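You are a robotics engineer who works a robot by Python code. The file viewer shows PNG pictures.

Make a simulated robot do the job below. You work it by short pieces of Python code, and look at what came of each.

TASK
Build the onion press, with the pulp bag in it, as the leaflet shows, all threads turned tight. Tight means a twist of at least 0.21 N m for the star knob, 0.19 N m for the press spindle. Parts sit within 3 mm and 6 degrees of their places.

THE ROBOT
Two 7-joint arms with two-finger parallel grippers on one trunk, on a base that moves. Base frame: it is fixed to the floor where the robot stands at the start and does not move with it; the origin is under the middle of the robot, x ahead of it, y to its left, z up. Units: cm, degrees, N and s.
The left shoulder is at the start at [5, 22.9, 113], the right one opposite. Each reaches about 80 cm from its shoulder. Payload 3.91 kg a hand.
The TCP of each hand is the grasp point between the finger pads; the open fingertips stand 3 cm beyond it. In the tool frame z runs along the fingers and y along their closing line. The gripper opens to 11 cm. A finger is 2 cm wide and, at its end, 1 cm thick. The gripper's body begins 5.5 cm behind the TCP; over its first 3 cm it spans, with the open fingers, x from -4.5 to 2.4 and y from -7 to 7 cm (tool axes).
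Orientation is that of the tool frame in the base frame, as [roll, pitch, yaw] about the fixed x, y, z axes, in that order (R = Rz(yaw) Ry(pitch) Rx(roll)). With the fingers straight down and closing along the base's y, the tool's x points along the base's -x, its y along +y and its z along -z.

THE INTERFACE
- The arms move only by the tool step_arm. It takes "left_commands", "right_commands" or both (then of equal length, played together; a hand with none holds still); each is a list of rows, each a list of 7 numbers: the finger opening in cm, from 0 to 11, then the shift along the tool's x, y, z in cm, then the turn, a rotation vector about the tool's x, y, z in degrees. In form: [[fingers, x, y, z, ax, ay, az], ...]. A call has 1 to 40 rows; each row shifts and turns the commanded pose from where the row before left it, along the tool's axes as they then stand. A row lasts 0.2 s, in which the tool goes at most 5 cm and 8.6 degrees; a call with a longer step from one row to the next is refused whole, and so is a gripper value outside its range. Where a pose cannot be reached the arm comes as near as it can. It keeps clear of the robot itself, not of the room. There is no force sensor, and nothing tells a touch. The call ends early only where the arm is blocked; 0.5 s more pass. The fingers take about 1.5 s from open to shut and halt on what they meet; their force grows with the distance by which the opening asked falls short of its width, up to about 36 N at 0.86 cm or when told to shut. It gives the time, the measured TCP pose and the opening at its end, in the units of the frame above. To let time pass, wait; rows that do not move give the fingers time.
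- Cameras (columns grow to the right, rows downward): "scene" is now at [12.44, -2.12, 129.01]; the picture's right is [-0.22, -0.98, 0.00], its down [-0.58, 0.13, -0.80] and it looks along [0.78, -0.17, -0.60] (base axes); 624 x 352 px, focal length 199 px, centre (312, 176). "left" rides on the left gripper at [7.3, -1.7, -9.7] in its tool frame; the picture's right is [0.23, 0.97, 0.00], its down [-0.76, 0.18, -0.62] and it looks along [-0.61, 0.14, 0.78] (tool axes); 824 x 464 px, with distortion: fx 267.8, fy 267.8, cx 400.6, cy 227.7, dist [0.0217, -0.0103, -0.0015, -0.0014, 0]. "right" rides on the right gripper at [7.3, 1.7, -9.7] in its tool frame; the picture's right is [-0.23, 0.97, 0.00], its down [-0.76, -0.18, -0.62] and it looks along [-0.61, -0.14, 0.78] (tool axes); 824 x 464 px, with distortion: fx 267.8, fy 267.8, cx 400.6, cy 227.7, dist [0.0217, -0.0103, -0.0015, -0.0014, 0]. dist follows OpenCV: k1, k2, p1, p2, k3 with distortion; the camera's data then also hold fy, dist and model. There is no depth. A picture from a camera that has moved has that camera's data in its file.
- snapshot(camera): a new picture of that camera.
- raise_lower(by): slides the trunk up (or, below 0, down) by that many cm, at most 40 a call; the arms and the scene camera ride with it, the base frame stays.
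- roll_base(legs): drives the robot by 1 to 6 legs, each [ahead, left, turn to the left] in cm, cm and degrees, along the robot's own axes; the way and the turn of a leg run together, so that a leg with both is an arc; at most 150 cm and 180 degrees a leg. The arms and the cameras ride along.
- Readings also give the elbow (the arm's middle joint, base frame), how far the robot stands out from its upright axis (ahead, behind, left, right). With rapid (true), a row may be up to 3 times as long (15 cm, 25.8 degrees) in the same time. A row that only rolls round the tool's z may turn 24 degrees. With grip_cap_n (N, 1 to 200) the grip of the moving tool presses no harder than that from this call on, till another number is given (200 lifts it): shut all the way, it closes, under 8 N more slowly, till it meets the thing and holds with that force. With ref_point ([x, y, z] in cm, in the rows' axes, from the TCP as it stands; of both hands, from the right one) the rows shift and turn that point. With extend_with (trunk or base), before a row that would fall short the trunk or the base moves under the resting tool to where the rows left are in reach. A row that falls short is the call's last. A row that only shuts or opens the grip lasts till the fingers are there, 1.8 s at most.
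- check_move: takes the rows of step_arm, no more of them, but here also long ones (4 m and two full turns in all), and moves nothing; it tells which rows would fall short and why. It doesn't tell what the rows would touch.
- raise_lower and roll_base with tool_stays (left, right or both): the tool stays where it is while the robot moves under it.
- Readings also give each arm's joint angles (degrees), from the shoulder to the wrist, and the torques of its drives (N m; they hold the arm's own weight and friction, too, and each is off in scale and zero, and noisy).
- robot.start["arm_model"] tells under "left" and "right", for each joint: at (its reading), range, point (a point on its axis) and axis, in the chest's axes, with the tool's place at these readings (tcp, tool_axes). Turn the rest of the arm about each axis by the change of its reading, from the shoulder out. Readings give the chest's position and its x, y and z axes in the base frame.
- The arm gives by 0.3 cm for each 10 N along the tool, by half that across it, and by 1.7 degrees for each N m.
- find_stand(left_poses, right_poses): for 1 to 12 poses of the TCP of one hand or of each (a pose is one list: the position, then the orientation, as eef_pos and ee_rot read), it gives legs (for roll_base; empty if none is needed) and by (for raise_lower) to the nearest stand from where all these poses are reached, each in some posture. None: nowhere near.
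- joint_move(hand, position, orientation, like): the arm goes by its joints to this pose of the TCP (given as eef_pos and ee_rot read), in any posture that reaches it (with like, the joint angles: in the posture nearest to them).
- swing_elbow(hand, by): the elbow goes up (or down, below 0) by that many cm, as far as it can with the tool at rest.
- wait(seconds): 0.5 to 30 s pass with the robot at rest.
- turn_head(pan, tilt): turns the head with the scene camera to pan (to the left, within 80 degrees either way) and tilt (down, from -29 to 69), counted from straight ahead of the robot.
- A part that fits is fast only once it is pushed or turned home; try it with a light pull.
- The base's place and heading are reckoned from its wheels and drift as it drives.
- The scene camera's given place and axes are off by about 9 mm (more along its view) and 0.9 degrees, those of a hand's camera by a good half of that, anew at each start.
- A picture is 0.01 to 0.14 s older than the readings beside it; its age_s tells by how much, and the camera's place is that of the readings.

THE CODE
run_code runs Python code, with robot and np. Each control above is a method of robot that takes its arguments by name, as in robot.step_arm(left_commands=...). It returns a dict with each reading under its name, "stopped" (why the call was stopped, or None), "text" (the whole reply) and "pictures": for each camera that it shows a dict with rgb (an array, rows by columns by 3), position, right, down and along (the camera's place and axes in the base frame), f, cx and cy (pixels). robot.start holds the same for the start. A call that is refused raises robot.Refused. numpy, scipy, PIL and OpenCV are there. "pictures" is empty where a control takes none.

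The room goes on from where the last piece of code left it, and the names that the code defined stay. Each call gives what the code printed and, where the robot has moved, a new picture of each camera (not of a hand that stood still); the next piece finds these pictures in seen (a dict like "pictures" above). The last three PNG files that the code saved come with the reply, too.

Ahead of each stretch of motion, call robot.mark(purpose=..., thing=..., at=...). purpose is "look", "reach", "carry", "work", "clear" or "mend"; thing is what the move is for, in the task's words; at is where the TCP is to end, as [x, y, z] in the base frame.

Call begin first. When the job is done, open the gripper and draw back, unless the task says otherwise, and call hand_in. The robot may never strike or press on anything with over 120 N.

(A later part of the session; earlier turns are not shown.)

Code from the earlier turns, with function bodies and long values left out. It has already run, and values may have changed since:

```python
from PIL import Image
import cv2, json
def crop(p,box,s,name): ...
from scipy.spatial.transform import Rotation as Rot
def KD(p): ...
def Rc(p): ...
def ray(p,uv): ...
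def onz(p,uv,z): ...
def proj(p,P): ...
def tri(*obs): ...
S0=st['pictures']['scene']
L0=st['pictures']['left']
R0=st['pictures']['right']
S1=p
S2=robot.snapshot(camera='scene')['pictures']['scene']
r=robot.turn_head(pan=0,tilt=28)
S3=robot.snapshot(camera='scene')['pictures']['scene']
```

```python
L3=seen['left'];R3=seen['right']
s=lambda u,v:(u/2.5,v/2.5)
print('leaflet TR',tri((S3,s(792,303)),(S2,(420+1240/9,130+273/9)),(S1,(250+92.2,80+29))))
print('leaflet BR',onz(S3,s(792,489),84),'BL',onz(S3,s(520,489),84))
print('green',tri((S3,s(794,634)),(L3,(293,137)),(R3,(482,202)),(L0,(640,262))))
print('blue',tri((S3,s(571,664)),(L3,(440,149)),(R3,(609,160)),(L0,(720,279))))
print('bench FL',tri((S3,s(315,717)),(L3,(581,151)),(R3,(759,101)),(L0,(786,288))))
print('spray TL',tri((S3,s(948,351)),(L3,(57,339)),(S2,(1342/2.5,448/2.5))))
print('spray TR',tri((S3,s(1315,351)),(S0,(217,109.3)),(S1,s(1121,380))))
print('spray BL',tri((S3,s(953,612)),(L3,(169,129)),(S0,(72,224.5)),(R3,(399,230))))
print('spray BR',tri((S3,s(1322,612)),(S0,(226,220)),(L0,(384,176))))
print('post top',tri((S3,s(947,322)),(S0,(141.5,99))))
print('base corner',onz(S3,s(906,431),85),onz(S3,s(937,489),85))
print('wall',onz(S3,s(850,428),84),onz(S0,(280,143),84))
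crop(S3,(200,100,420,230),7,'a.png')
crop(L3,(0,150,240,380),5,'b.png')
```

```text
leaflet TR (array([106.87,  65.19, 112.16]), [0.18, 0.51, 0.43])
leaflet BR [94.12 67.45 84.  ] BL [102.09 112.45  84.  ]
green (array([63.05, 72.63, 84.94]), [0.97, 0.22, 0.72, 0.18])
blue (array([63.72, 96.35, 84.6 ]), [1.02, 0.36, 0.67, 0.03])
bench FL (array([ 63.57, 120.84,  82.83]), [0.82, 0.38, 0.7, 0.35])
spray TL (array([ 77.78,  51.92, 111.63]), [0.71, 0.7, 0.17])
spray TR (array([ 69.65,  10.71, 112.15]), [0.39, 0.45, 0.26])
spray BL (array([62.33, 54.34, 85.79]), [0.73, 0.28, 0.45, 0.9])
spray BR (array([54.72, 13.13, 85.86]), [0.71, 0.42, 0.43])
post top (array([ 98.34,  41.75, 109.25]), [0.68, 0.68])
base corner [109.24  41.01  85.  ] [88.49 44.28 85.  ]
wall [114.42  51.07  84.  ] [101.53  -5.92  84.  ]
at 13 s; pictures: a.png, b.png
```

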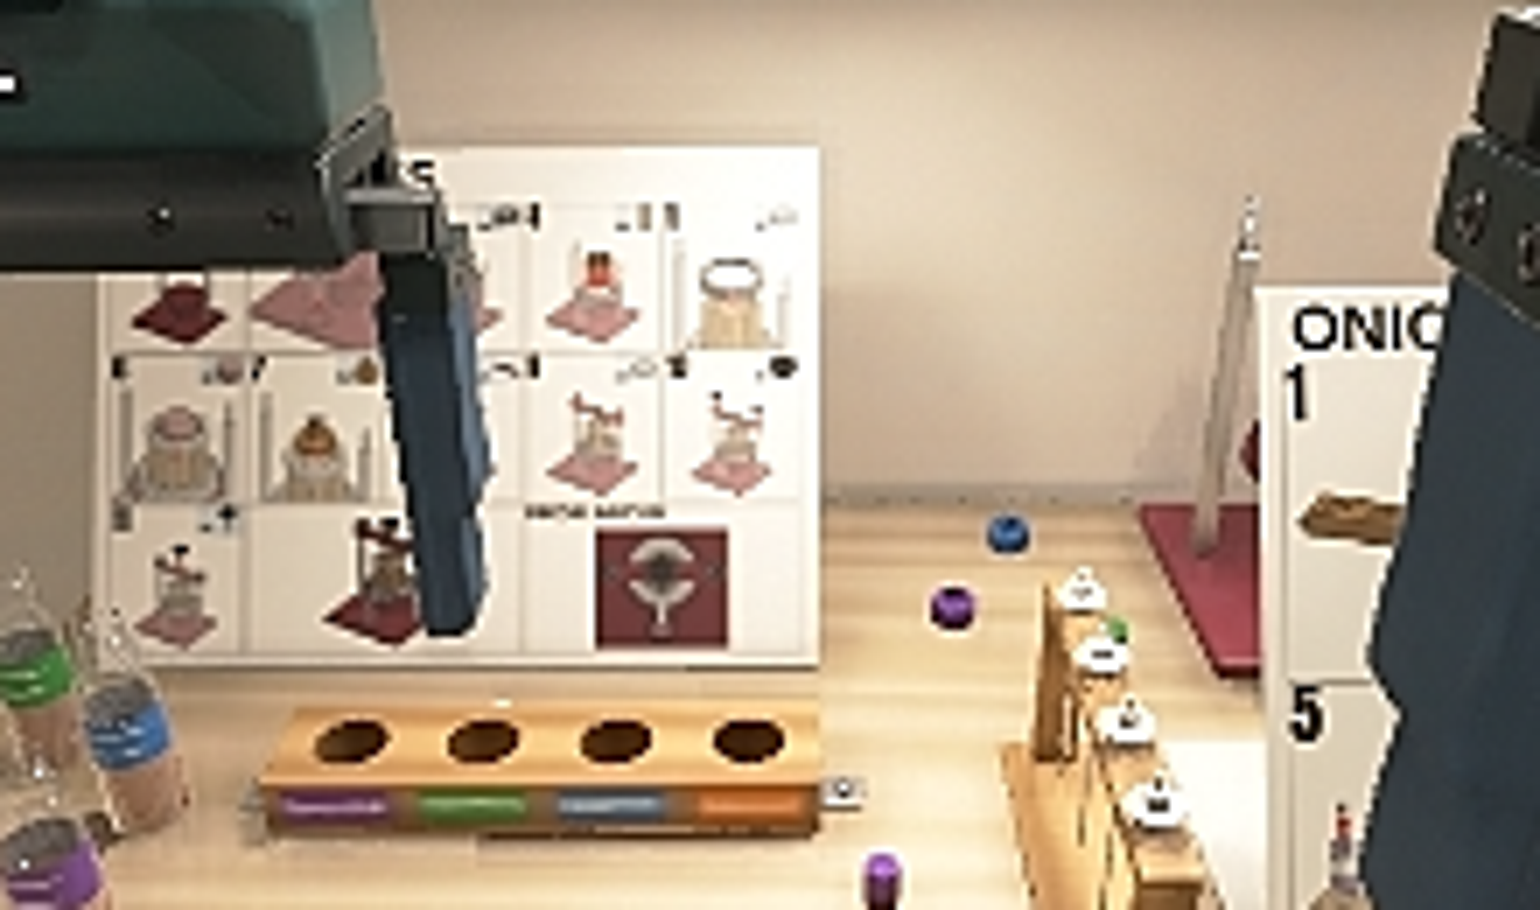

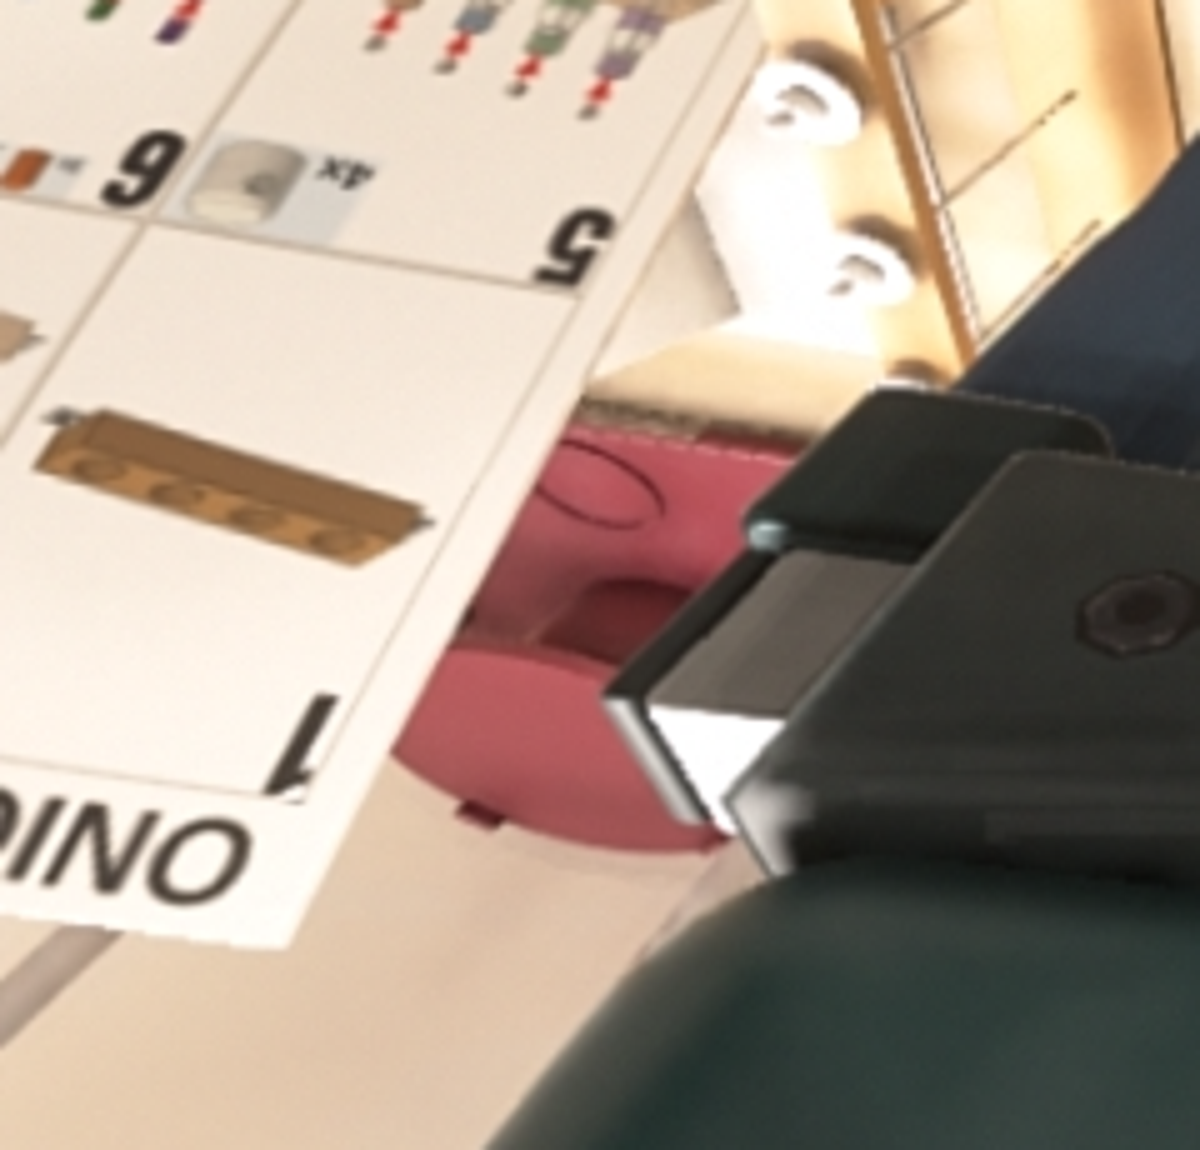

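```python
from scipy.spatial.transform import Slerp
state={}
def upd(r):
    for k,v in r.items():
        if k not in('pictures','text'): state[k]=v
    return r
upd(r)
def pose(h):
    return np.array(state[h+'_eef_pos'],float),Rot.from_euler('xyz',state[h+'_ee_rot'],degrees=True).as_matrix()
RD=np.diag([-1.,1,-1])
def Rz(a):return Rot.from_euler('z',a,degrees=True).as_matrix()
def Ry(a):return Rot.from_euler('y',a,degrees=True).as_matrix()
def Rx(a):return Rot.from_euler('x',a,degrees=True).as_matrix()
def eul(R):return Rot.from_matrix(R).as_euler('xyz',degrees=True)
PHI=-10.4
def B(n,t,z):return Rz(PHI)@np.array([n,t,z],float)
def toB(p):return Rz(-PHI)@np.array(p,float)
def ori(tilt=0,spin=0,az=0):
    # fingers down, tilted forward by tilt toward bench azimuth az, spun about own axis (ccw from above)
    return Rz(PHI+az)@Ry(-tilt)@Rz(spin-az)@RD
CAMP={'left':np.array([7.3,-1.7,-9.7]),'right':np.array([7.3,1.7,-9.7])}
def show(r,h=None):
    print('t',r['time'],'stopped',r['stopped'])
    for hh in ([h] if h else ['left','right']):
        print(hh,'pos',r[hh+'_eef_pos'],'B',toB(r[hh+'_eef_pos']),'rot',r[hh+'_ee_rot'],'gap',r[hh+'_finger_gap'],'q',r[hh+'_joint angles'],'tau',r[hh+'_joint torques'],'elbowB',toB(r[hh+'_elbow']))
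def mkrows(p0,R0,f0,wps,v=4.0,w=7.5,blend=0.0,nmin=1,ease=True):
    # wps: list of (p,R,f); smooth path through the waypoints
    P=[np.array(p0,float)]+[np.array(x[0],float) for x in wps]
    Rs=[R0]+[x[1] for x in wps]; F=[f0]+[x[2] for x in wps]
    d=[max(np.linalg.norm(P[i+1]-P[i])/v,np.degrees(Rot.from_matrix(Rs[i].T@Rs[i+1]).magnitude())/w,1e-3) for i in range(len(wps))]
    s=np.concatenate([[0],np.cumsum(d)]); T=s[-1]
    sl=Slerp(s,Rot.from_matrix(np.array(Rs)))
    N=max(nmin,int(np.ceil(T+(1.5 if ease and T>1.5 else 0))))
    wts=np.ones(N)
    if ease and N>=4: wts[[0,-1]]=0.45; wts[[1,-2]]=0.85
    elif ease and N==3: wts[[0,-1]]=0.7
    u=np.concatenate([[0],np.cumsum(wts)])/wts.sum()*T; u[-1]=T
    PP=np.array([np.interp(u,s,[q[k] for q in P]) for k in range(3)]).T
    for _ in range(int(blend)):
        PP[1:-1]=0.25*PP[:-2]+0.5*PP[1:-1]+0.25*PP[2:]
    RR=sl(np.clip(u,0,T)).as_matrix(); FF=np.interp(u,s,F)
    rows=[]
    for k in range(N):
        rows.append([float(np.clip(FF[k+1],0,11))]+list(map(float,RR[k].T@(PP[k+1]-PP[k])))+list(map(float,Rot.from_matrix(RR[k].T@RR[k+1]).as_rotvec(degrees=True))))
    return rows
grip={'left':11.0,'right':11.0}
def chk(h,wps,**k):
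    p0,R0=pose(h); rows=mkrows(p0,R0,grip[h],wps,**k)
    r=robot.check_move(**{h+'_commands':rows[:40]}); print(len(rows),r['text']); return r
print('wheel',onz(R0,(386,12),8))
Pc=np.array([103.7,87.4,98.8]); m=B(-0.883,0,0.47); up=B(0.47,0,0.883)
def campose(h,C,R): return C-R@CAMP[h]
Rl=ori(50)
for d in(22,26,30):
    T=campose('left',Pc+d*m,Rl); print(d,T)
    chk('left',[(T,Rl,11)])
```

```text
wheel [ 16.89 -17.57   8.  ]
22 [ 96.82  90.39 108.5 ]
13 left hand would fall short: row 12, 13 (row 12: joint 7 at its end (1 is at the shoulder); short by 0.6 cm and 1.0 degrees; no clear posture reaches the last pose from here; it does with the base 10.0 cm ahead and 0.0 to the left; with extend_with the robot looks for a place from which the rows are in reach)
26 [ 93.35  91.03 110.38]
12 every row is in reach
30 [ 89.88  91.67 112.26]
11 every row is in reach
at 13 s; pictures: scene
```

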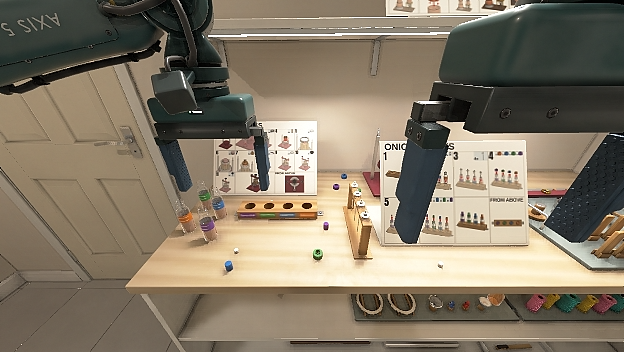

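```python
def onn(p,uv,n):
    o,d=ray(p,uv); ob,db=toB(o),toB(d); return ob+db*(n-ob[0])/db[0]
print('bracket bottom',onn(S3,s(935,188),102.5),'shelf at wall',onn(S3,s(800,100),102.5))
for n in(75,80,85,90):
    print(n,onn(S3,s(800,45),n),onn(S3,s(800,68),n),onn(S3,s(800,88),n))
print('S3 cam',toB(S3['position']))
crop(S3,(180,0,480,90),5,'a.png')
crop(S1,(440,0,624,60),7,'b.png')
```

```text
bracket bottom [102.5   59.94 128.68] shelf at wall [102.5   82.41 140.74]
75 [ 75.    83.25 142.39] [ 75.    83.21 140.47] [ 75.    83.18 138.74]
80 [ 80.    83.12 143.32] [ 80.    83.08 141.24] [ 80.    83.05 139.38]
85 [ 85.    82.99 144.24] [ 85.    82.95 142.02] [ 85.    82.91 140.02]
90 [ 90.    82.86 145.16] [ 90.    82.82 142.79] [ 90.    82.78 140.66]
S3 cam [ 10.53  84.92 130.5 ]
at 13 s; pictures: a.png, b.png
```

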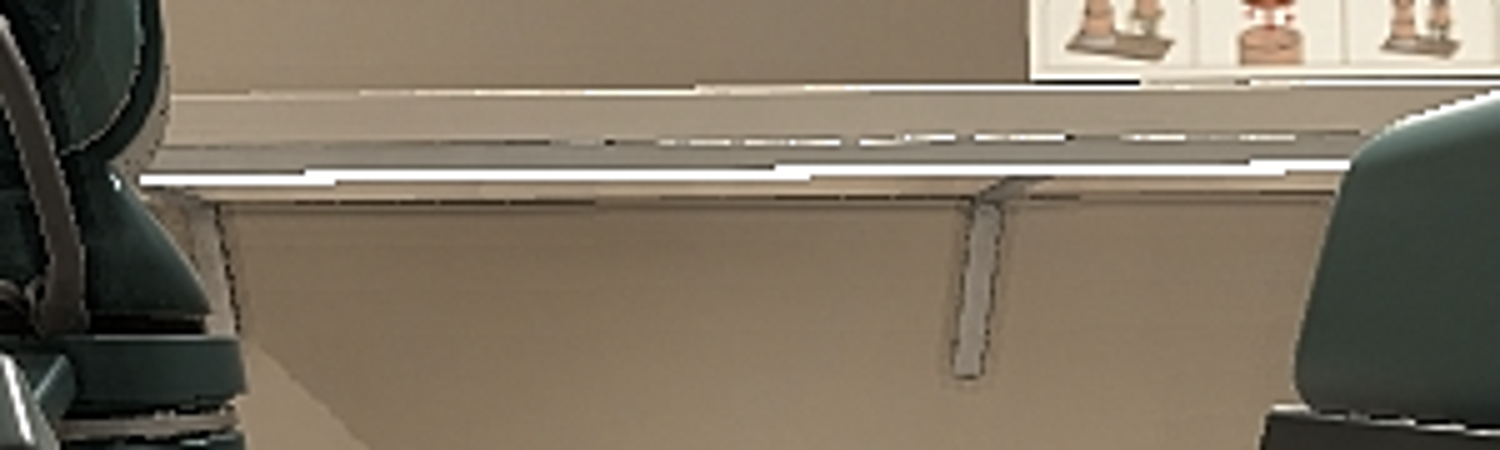

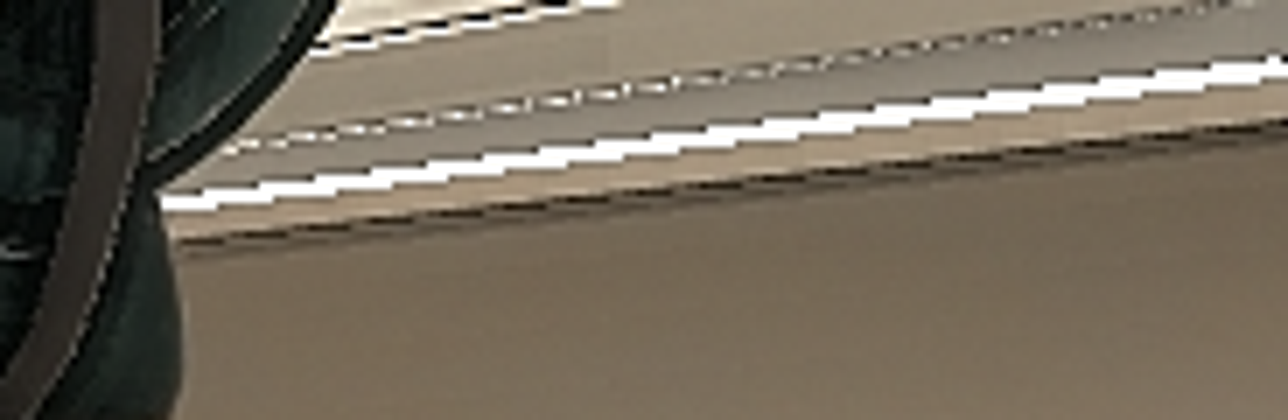

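```python
def go(h,wps,quiet=False,extra={},**k):
    p0,R0=pose(h); rows=mkrows(p0,R0,grip[h],wps,**k)
    for i in range(0,len(rows),40):
        r=upd(robot.step_arm(**{h+'_commands':rows[i:i+40]},**extra))
        if r['stopped']: break
    grip[h]=rows[-1][0]
    if not quiet or r['stopped']: show(r,h)
    return r
def snap(c): return robot.snapshot(camera=c)['pictures'][c]
def rectify(p,O,ex,ey,w,h,sc,name=None):
    # O centre; ex right, ey up (unit vectors); w,h cm; sc px/cm
    W,H=int(w*sc),int(h*sc)
    xs=(np.arange(W)-W/2)/sc; ys=(H/2-np.arange(H))/sc
    P=O+xs[None,:,None]*ex+ys[:,None,None]*ey
    c=(P-np.array(p['position']))@Rc(p); K,D=KD(p)
    x=c[...,0]/c[...,2];y=c[...,1]/c[...,2];r2=x*x+y*y
    k=1+D[0]*r2+D[1]*r2*r2
    xd=x*k+2*D[2]*x*y+D[3]*(r2+2*x*x); yd=y*k+D[2]*(r2+2*y*y)+2*D[3]*x*y
    u=(K[0,0]*xd+K[0,2]).astype('f4');v=(K[1,1]*yd+K[1,2]).astype('f4')
    bad=(c[...,2]<0.1)|(r2>4.5);u[bad]=-1e3
    im=cv2.remap(p['rgb'],u,v,cv2.INTER_CUBIC)
    if name: Image.fromarray(im).save(name)
    return im
Rl=ori(52)
T=campose('left',Pc+26*m+4.5*up,Rl); print(T,toB(T))
robot.mark(purpose="look",thing="leaflet",at=list(T))
r=go('left',[(T,Rl,11)])
L4=snap('left')
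rectify(L4,Pc,B(0,-1,0),up,50,36,32,'a.png');
```

```text
[ 95.44  90.64 114.77] [ 77.51 106.38 114.77]
t 15.9 stopped None
left pos [94.29, 90.74, 114.92] B [ 76.36 106.27 114.92] rot [-179.8, 50.8, 169.8] gap 11.02 q [104.2, 3.0, -100.1, 9.7, -84.6, 52.0, -172.1] tau [18.56, -0.52, 1.89, -0.46, -0.1, -0.76, -0.07] elbowB [ 32.25 107.47 119.89]
at 16 s; pictures: scene, left, a.png
```

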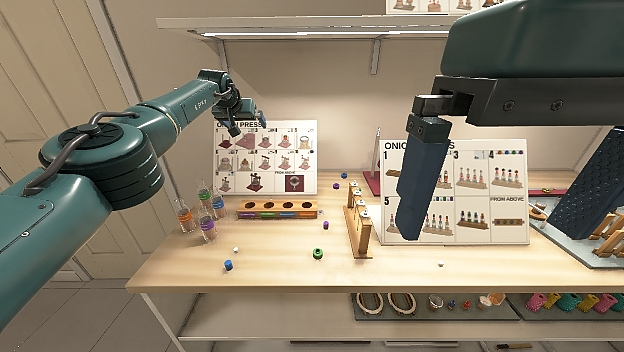

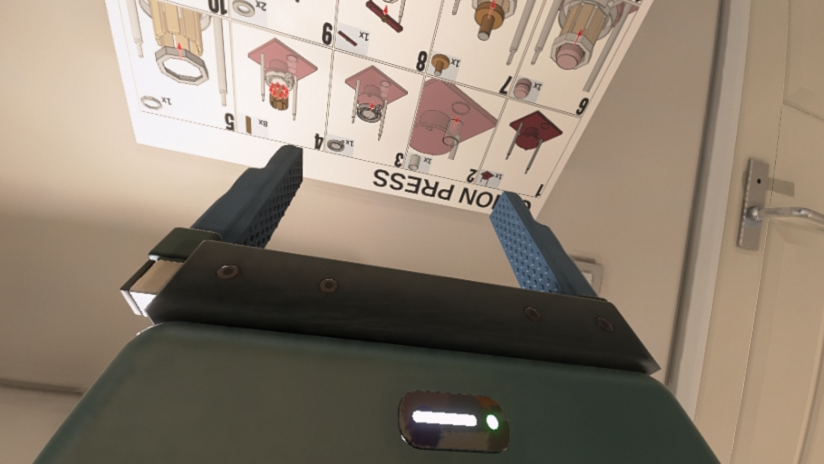

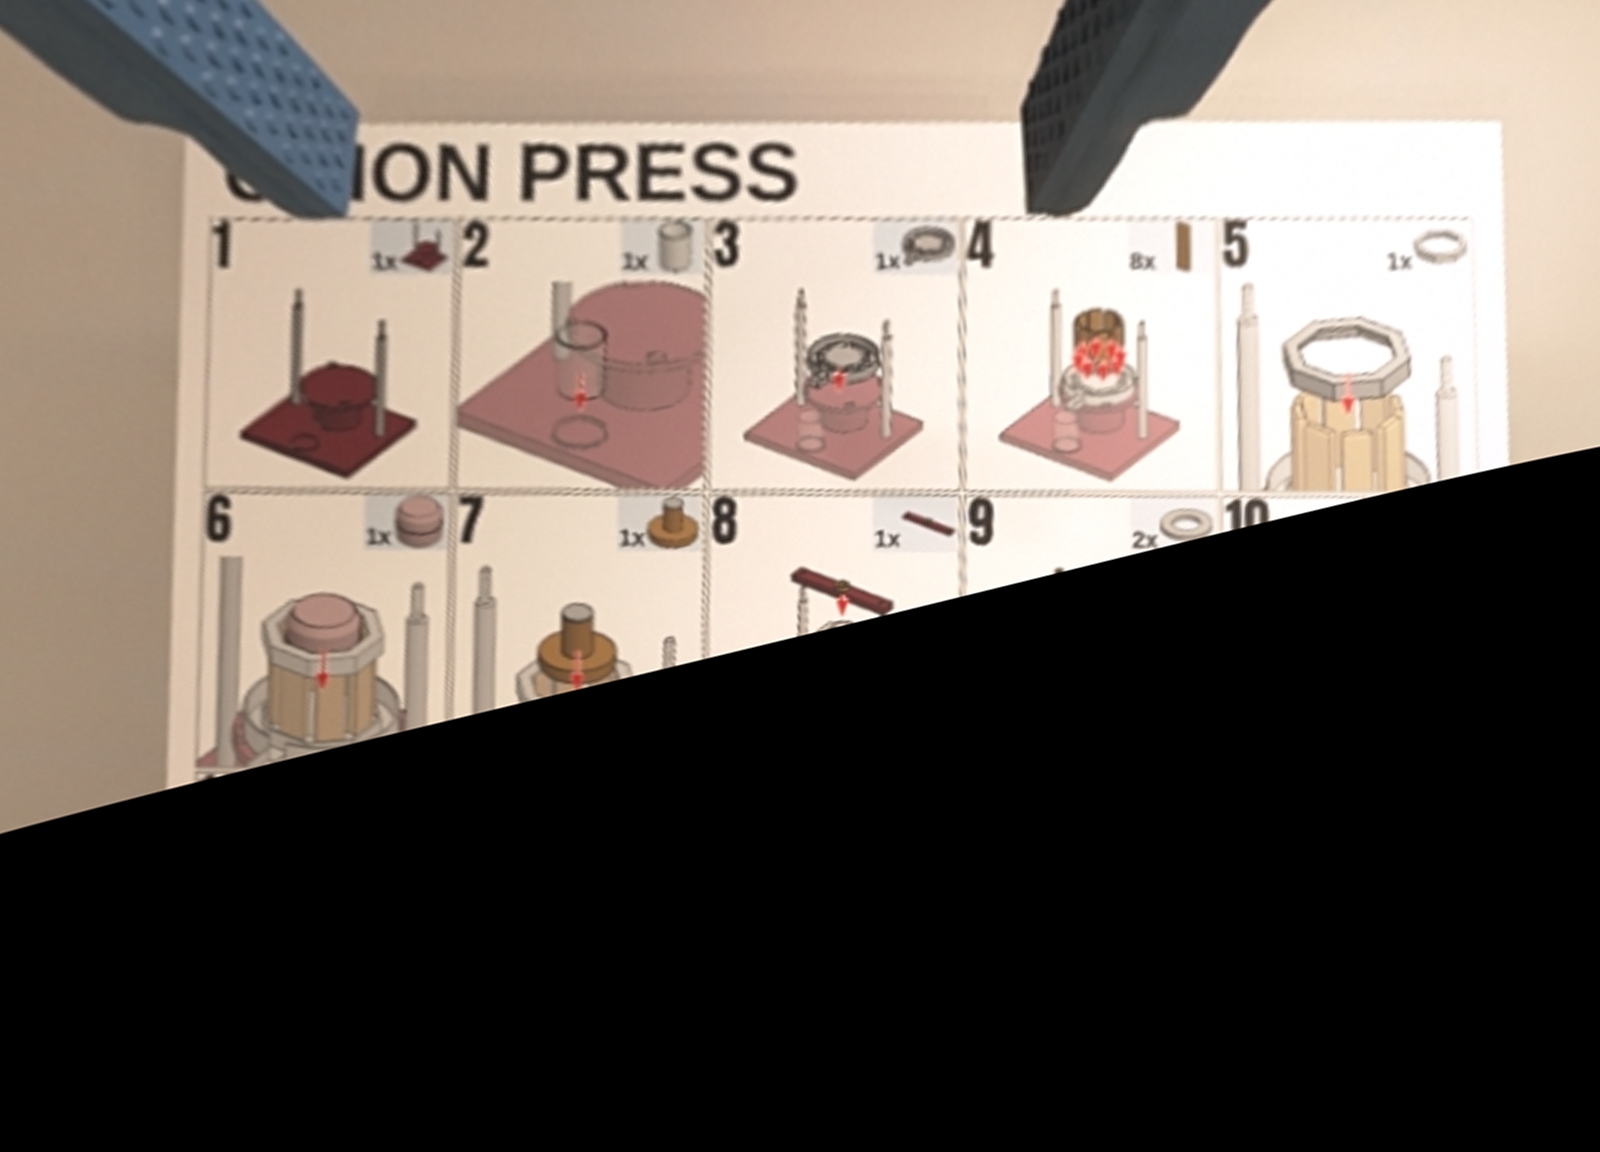

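```python
rectify(L4,Pc+B(0,10,0)+7.5*up,B(0,-1,0),up,22,10,70,'b.png');
rectify(L4,Pc+B(0,-10,0)+7.5*up,B(0,-1,0),up,26,10,60,'c.png');
Rl=ori(36)
T=campose('left',Pc+25*m-2*up+B(0,-2,0),Rl); print(T,toB(T))
chk('left',[(T,Rl,11)])
robot.mark(purpose="look",thing="leaflet",at=list(T))
r=go('left',[(T,Rl,11)])
L5=snap('left')
rectify(L5,Pc-5*up,B(0,-1,0),up,44,22,38,'a.png');
```

```text
[ 92.43  89.16 105.23] [ 74.81 104.38 105.23]
4 left hand would fall short: row 2, 3, 4 (row 2: joint 7 at its end (1 is at the shoulder); short by 2.1 cm and 3.0 degrees; no clear posture reaches the last pose from here; it does with the base 10.0 cm ahead and 0.0 to the left; it does with the tool turned by [-5.0, -30.0, 0.0] degrees about the base axes; with extend_with the robot looks for a place from which the rows are in reach)
t 17.3 stopped None
left pos [93.38, 90.03, 111.06] B [ 75.59 105.41 111.06] rot [-179.8, 45.0, 169.7] gap 11.02 q [102.0, 2.6, -100.2, 10.5, -84.6, 55.4, -171.0] tau [19.72, 0.58, 1.82, 0.12, -0.05, -0.66, -0.06] elbowB [ 32.71 107.58 118.79]
at 17 s; pictures: scene, left, b.png, c.png, a.png
```

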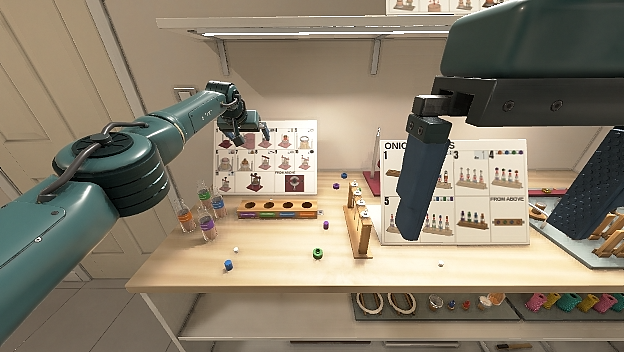

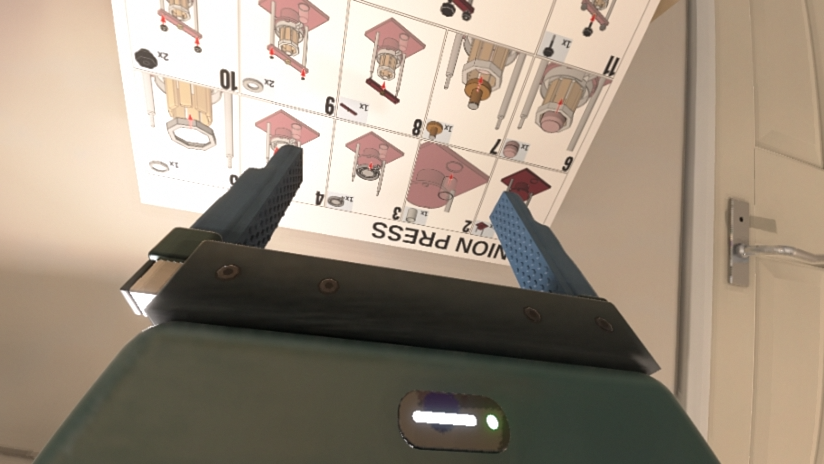

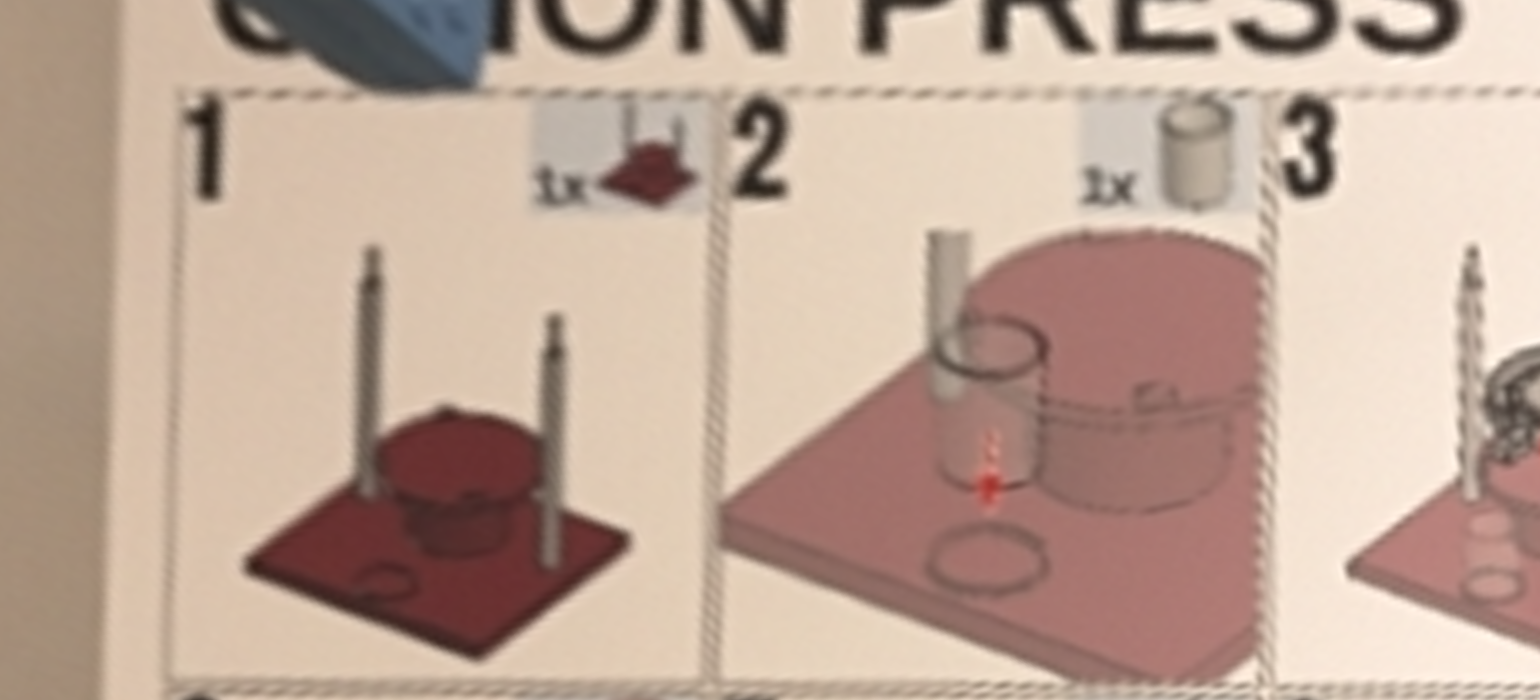

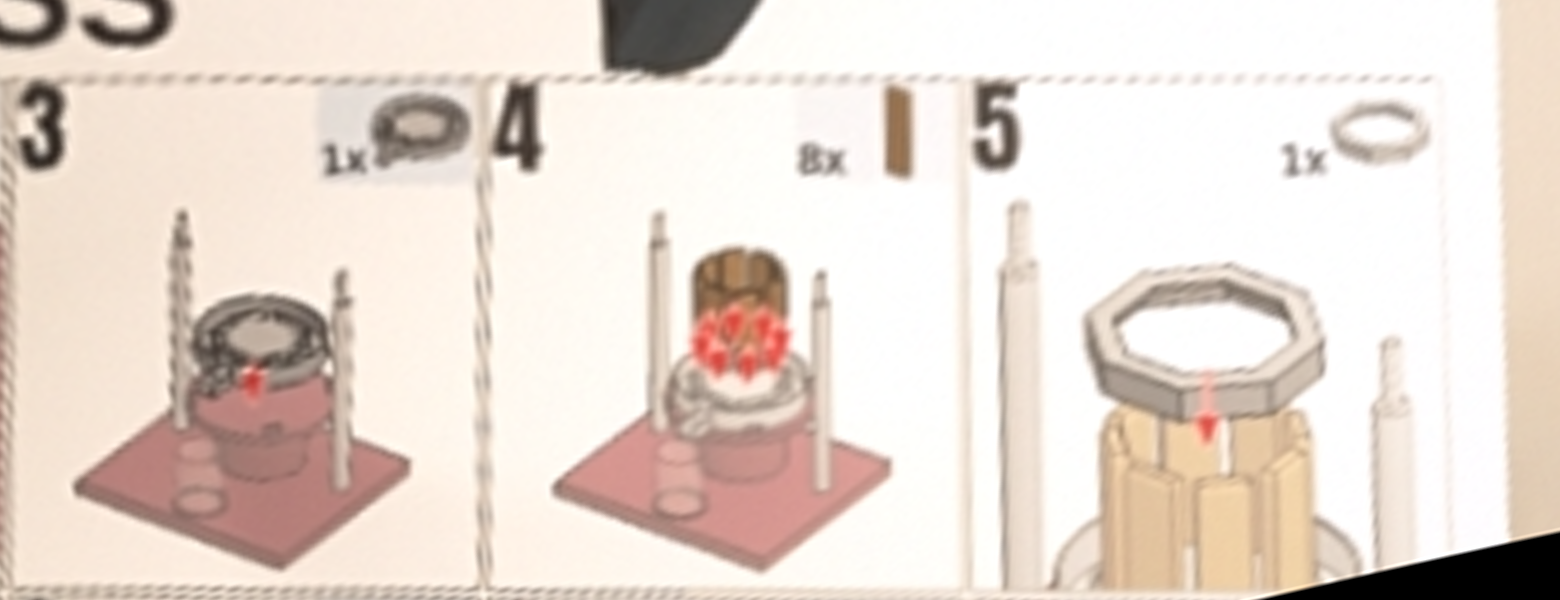

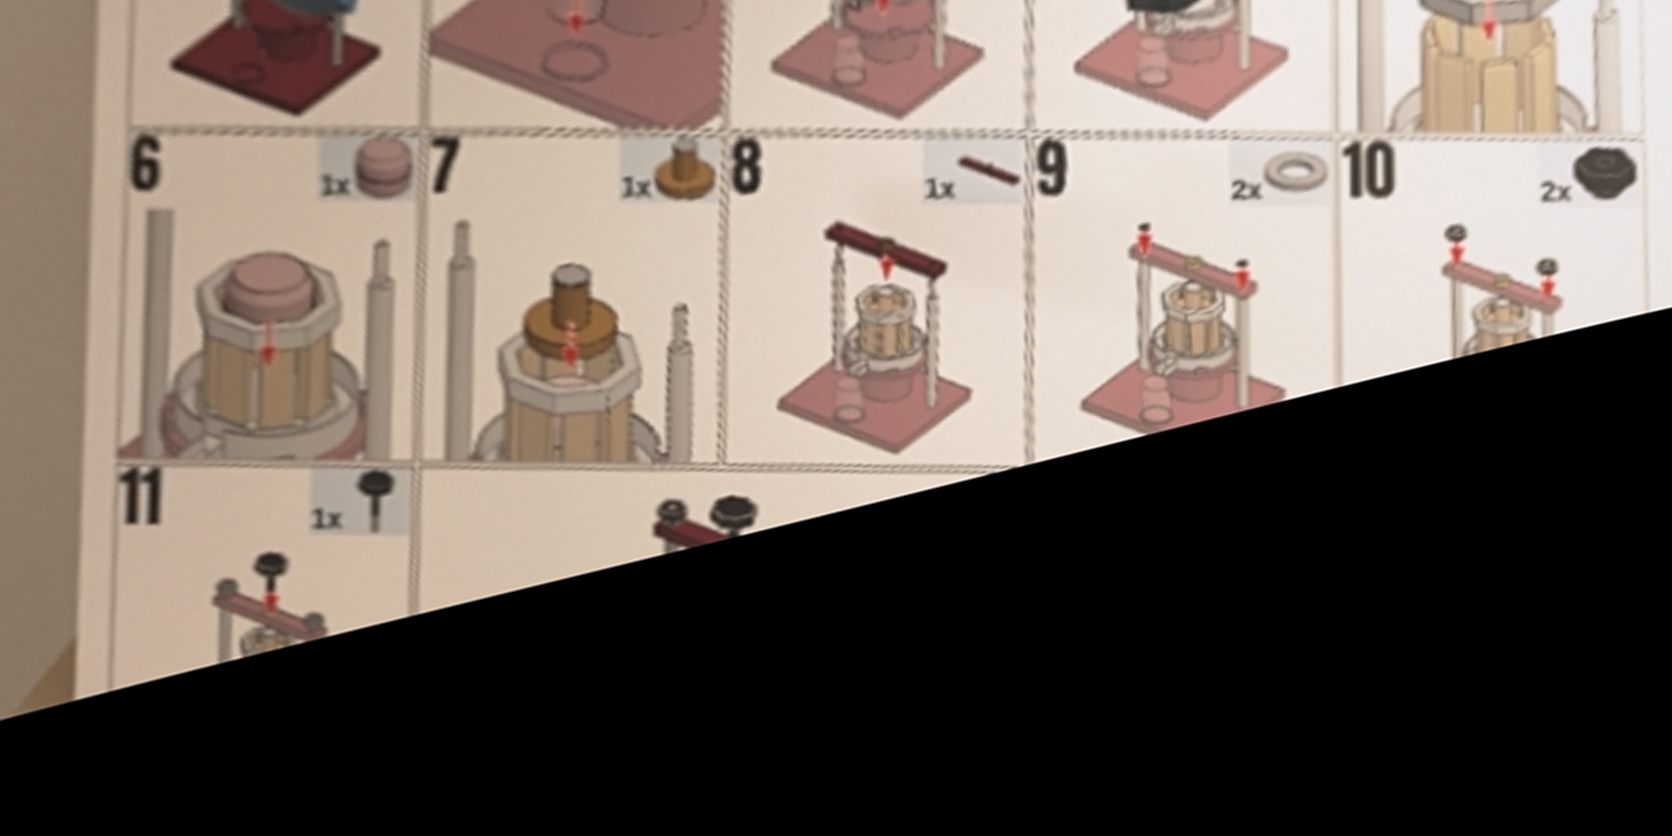

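```python
def ok(h,wps,**k):
    p0,R0=pose(h); rows=mkrows(p0,R0,grip[h],wps,**k)
    r=robot.check_move(**{h+'_commands':rows[:40]})
    good='every row is in reach' in r['text']
    if not good: print(len(rows),r['text'])
    return good
Rl=ori(30)
T=B(68,103,107)
if ok('left',[(T,Rl,11)]):
    robot.mark(purpose="look",thing="leaflet",at=list(T))
    r=go('left',[(T,Rl,11)])
    L6=snap('left')
    rectify(L6,Pc-9*up,B(0,-1,0),up,44,14,38,'a.png');
    rectify(L6,Pc-10*up+B(0,-3,0),B(0,-1,0),up,28,11,60,'b.png');
```

```text
t 18.6 stopped None
left pos [85.45, 89.09, 106.81] B [ 67.96 103.05 106.81] rot [180.0, 30.2, 169.9] gap 11.02 q [106.7, 17.9, -105.1, 48.2, -87.0, 67.1, -148.5] tau [17.77, -0.58, 5.57, -1.05, -0.03, -0.3, -0.13] elbowB [ 31.3  115.68 120.87]
at 19 s; pictures: scene, left, a.png, b.png
```

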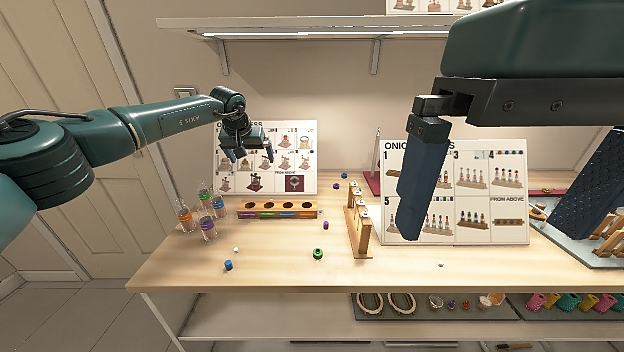

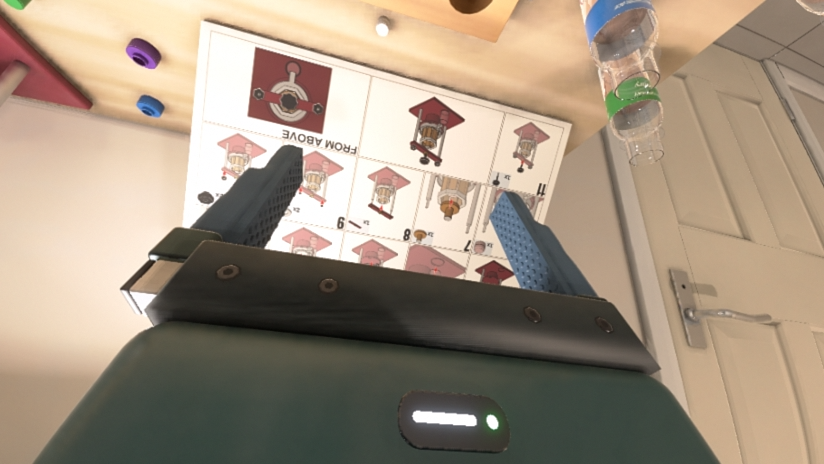

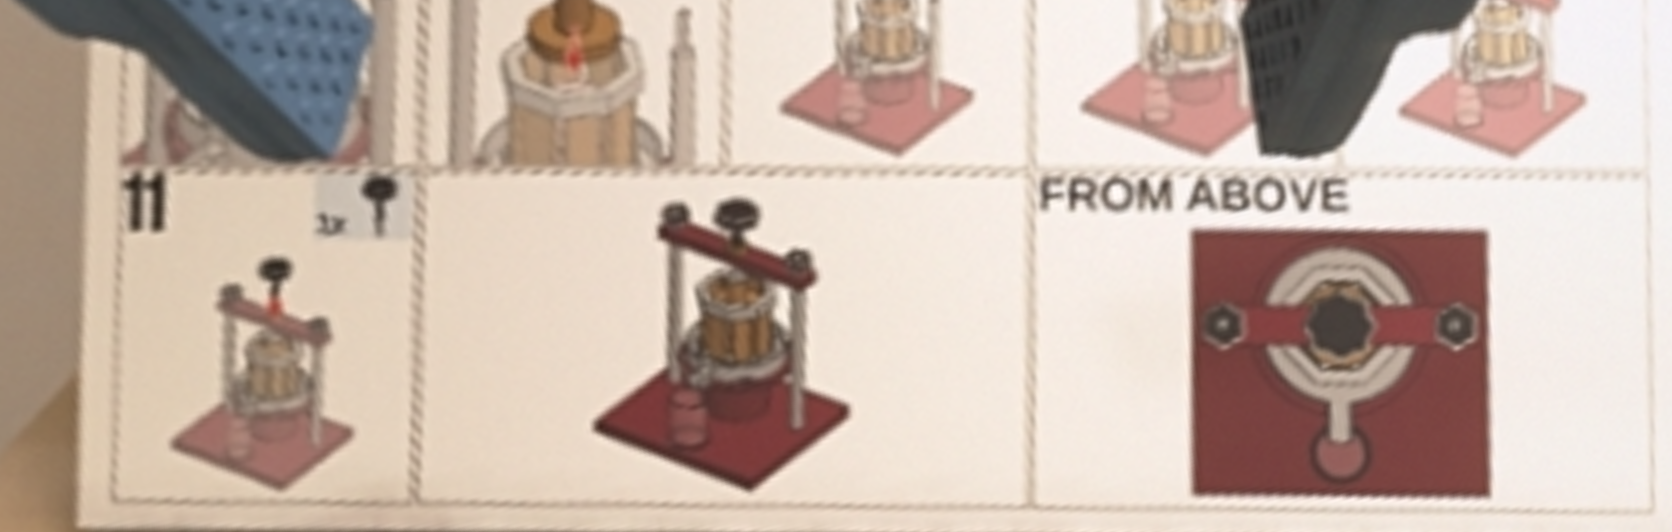

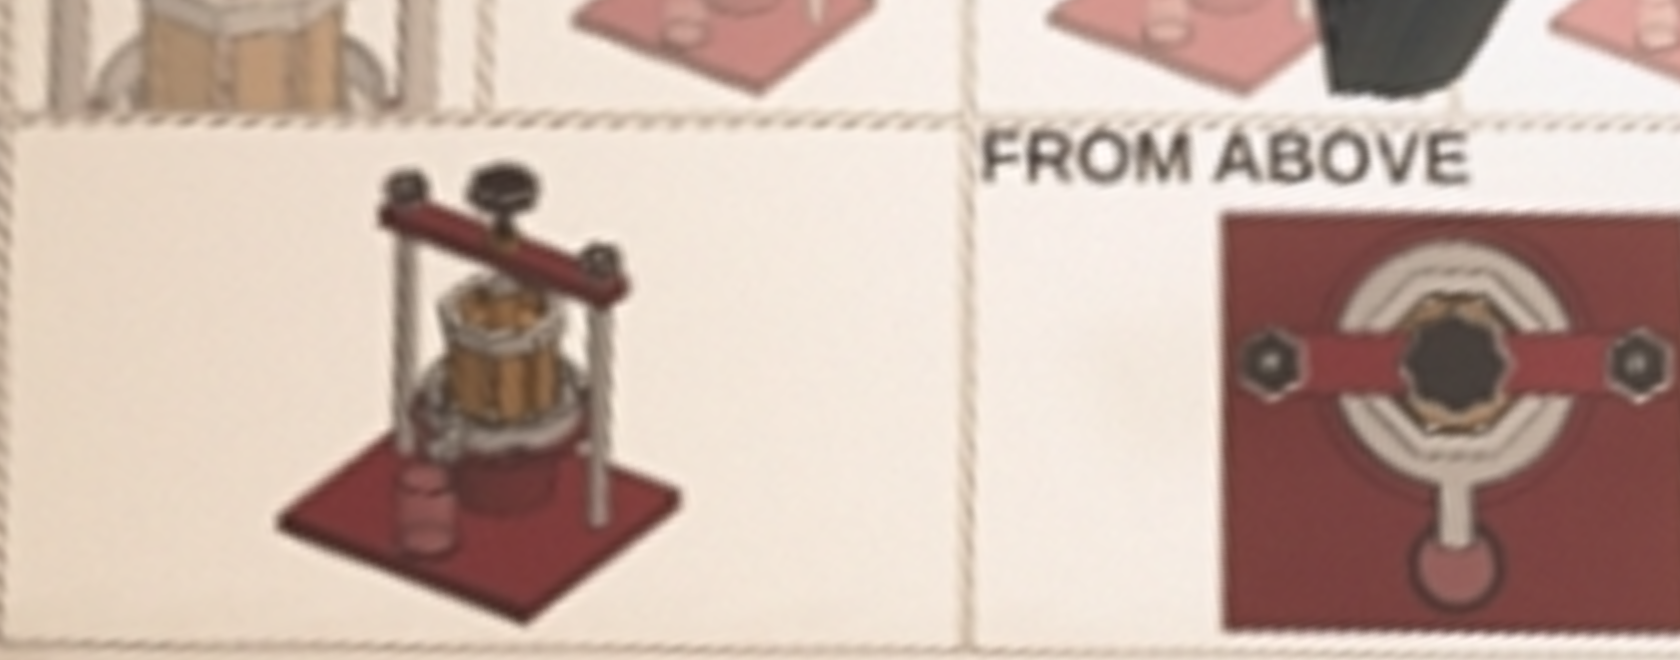

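```python
from PIL import ImageDraw
def topview(p,n0,n1,t0,t1,z,sc,name=None,grid=10):
    im=rectify(p,B((n0+n1)/2,(t0+t1)/2,z),B(0,-1,0),B(1,0,0),t1-t0,n1-n0,sc)
    im=Image.fromarray(im); d=ImageDraw.Draw(im)
    if grid:
        for t in np.arange(np.ceil(t0/grid)*grid,t1,grid):
            x=(t1-t)*sc; d.line([(x,0),(x,10)],fill=(0,0,255)); d.text((x+2,10),'%g'%t,fill=(0,0,255))
            for n in np.arange(np.ceil(n0/grid)*grid,n1,grid):
                y=(n1-n)*sc; d.line([(x-3,y),(x+3,y)],fill=(0,0,255)); d.line([(x,y-3),(x,y+3)],fill=(0,0,255))
        for n in np.arange(np.ceil(n0/grid)*grid,n1,grid):
            y=(n1-n)*sc; d.text((2,y-5),'%g'%n,fill=(0,0,255))
    if name: im.save(name)
    return im
topview(seen['scene'],35,108,10,135,85,12,'a.png')
topview(S0,35,108,-55,70,85.5,12,'b.png')
topview(L0,35,95,-55,35,86,16,'c.png');
```

```text
at 19 s; pictures: a.png, b.png, c.png
```

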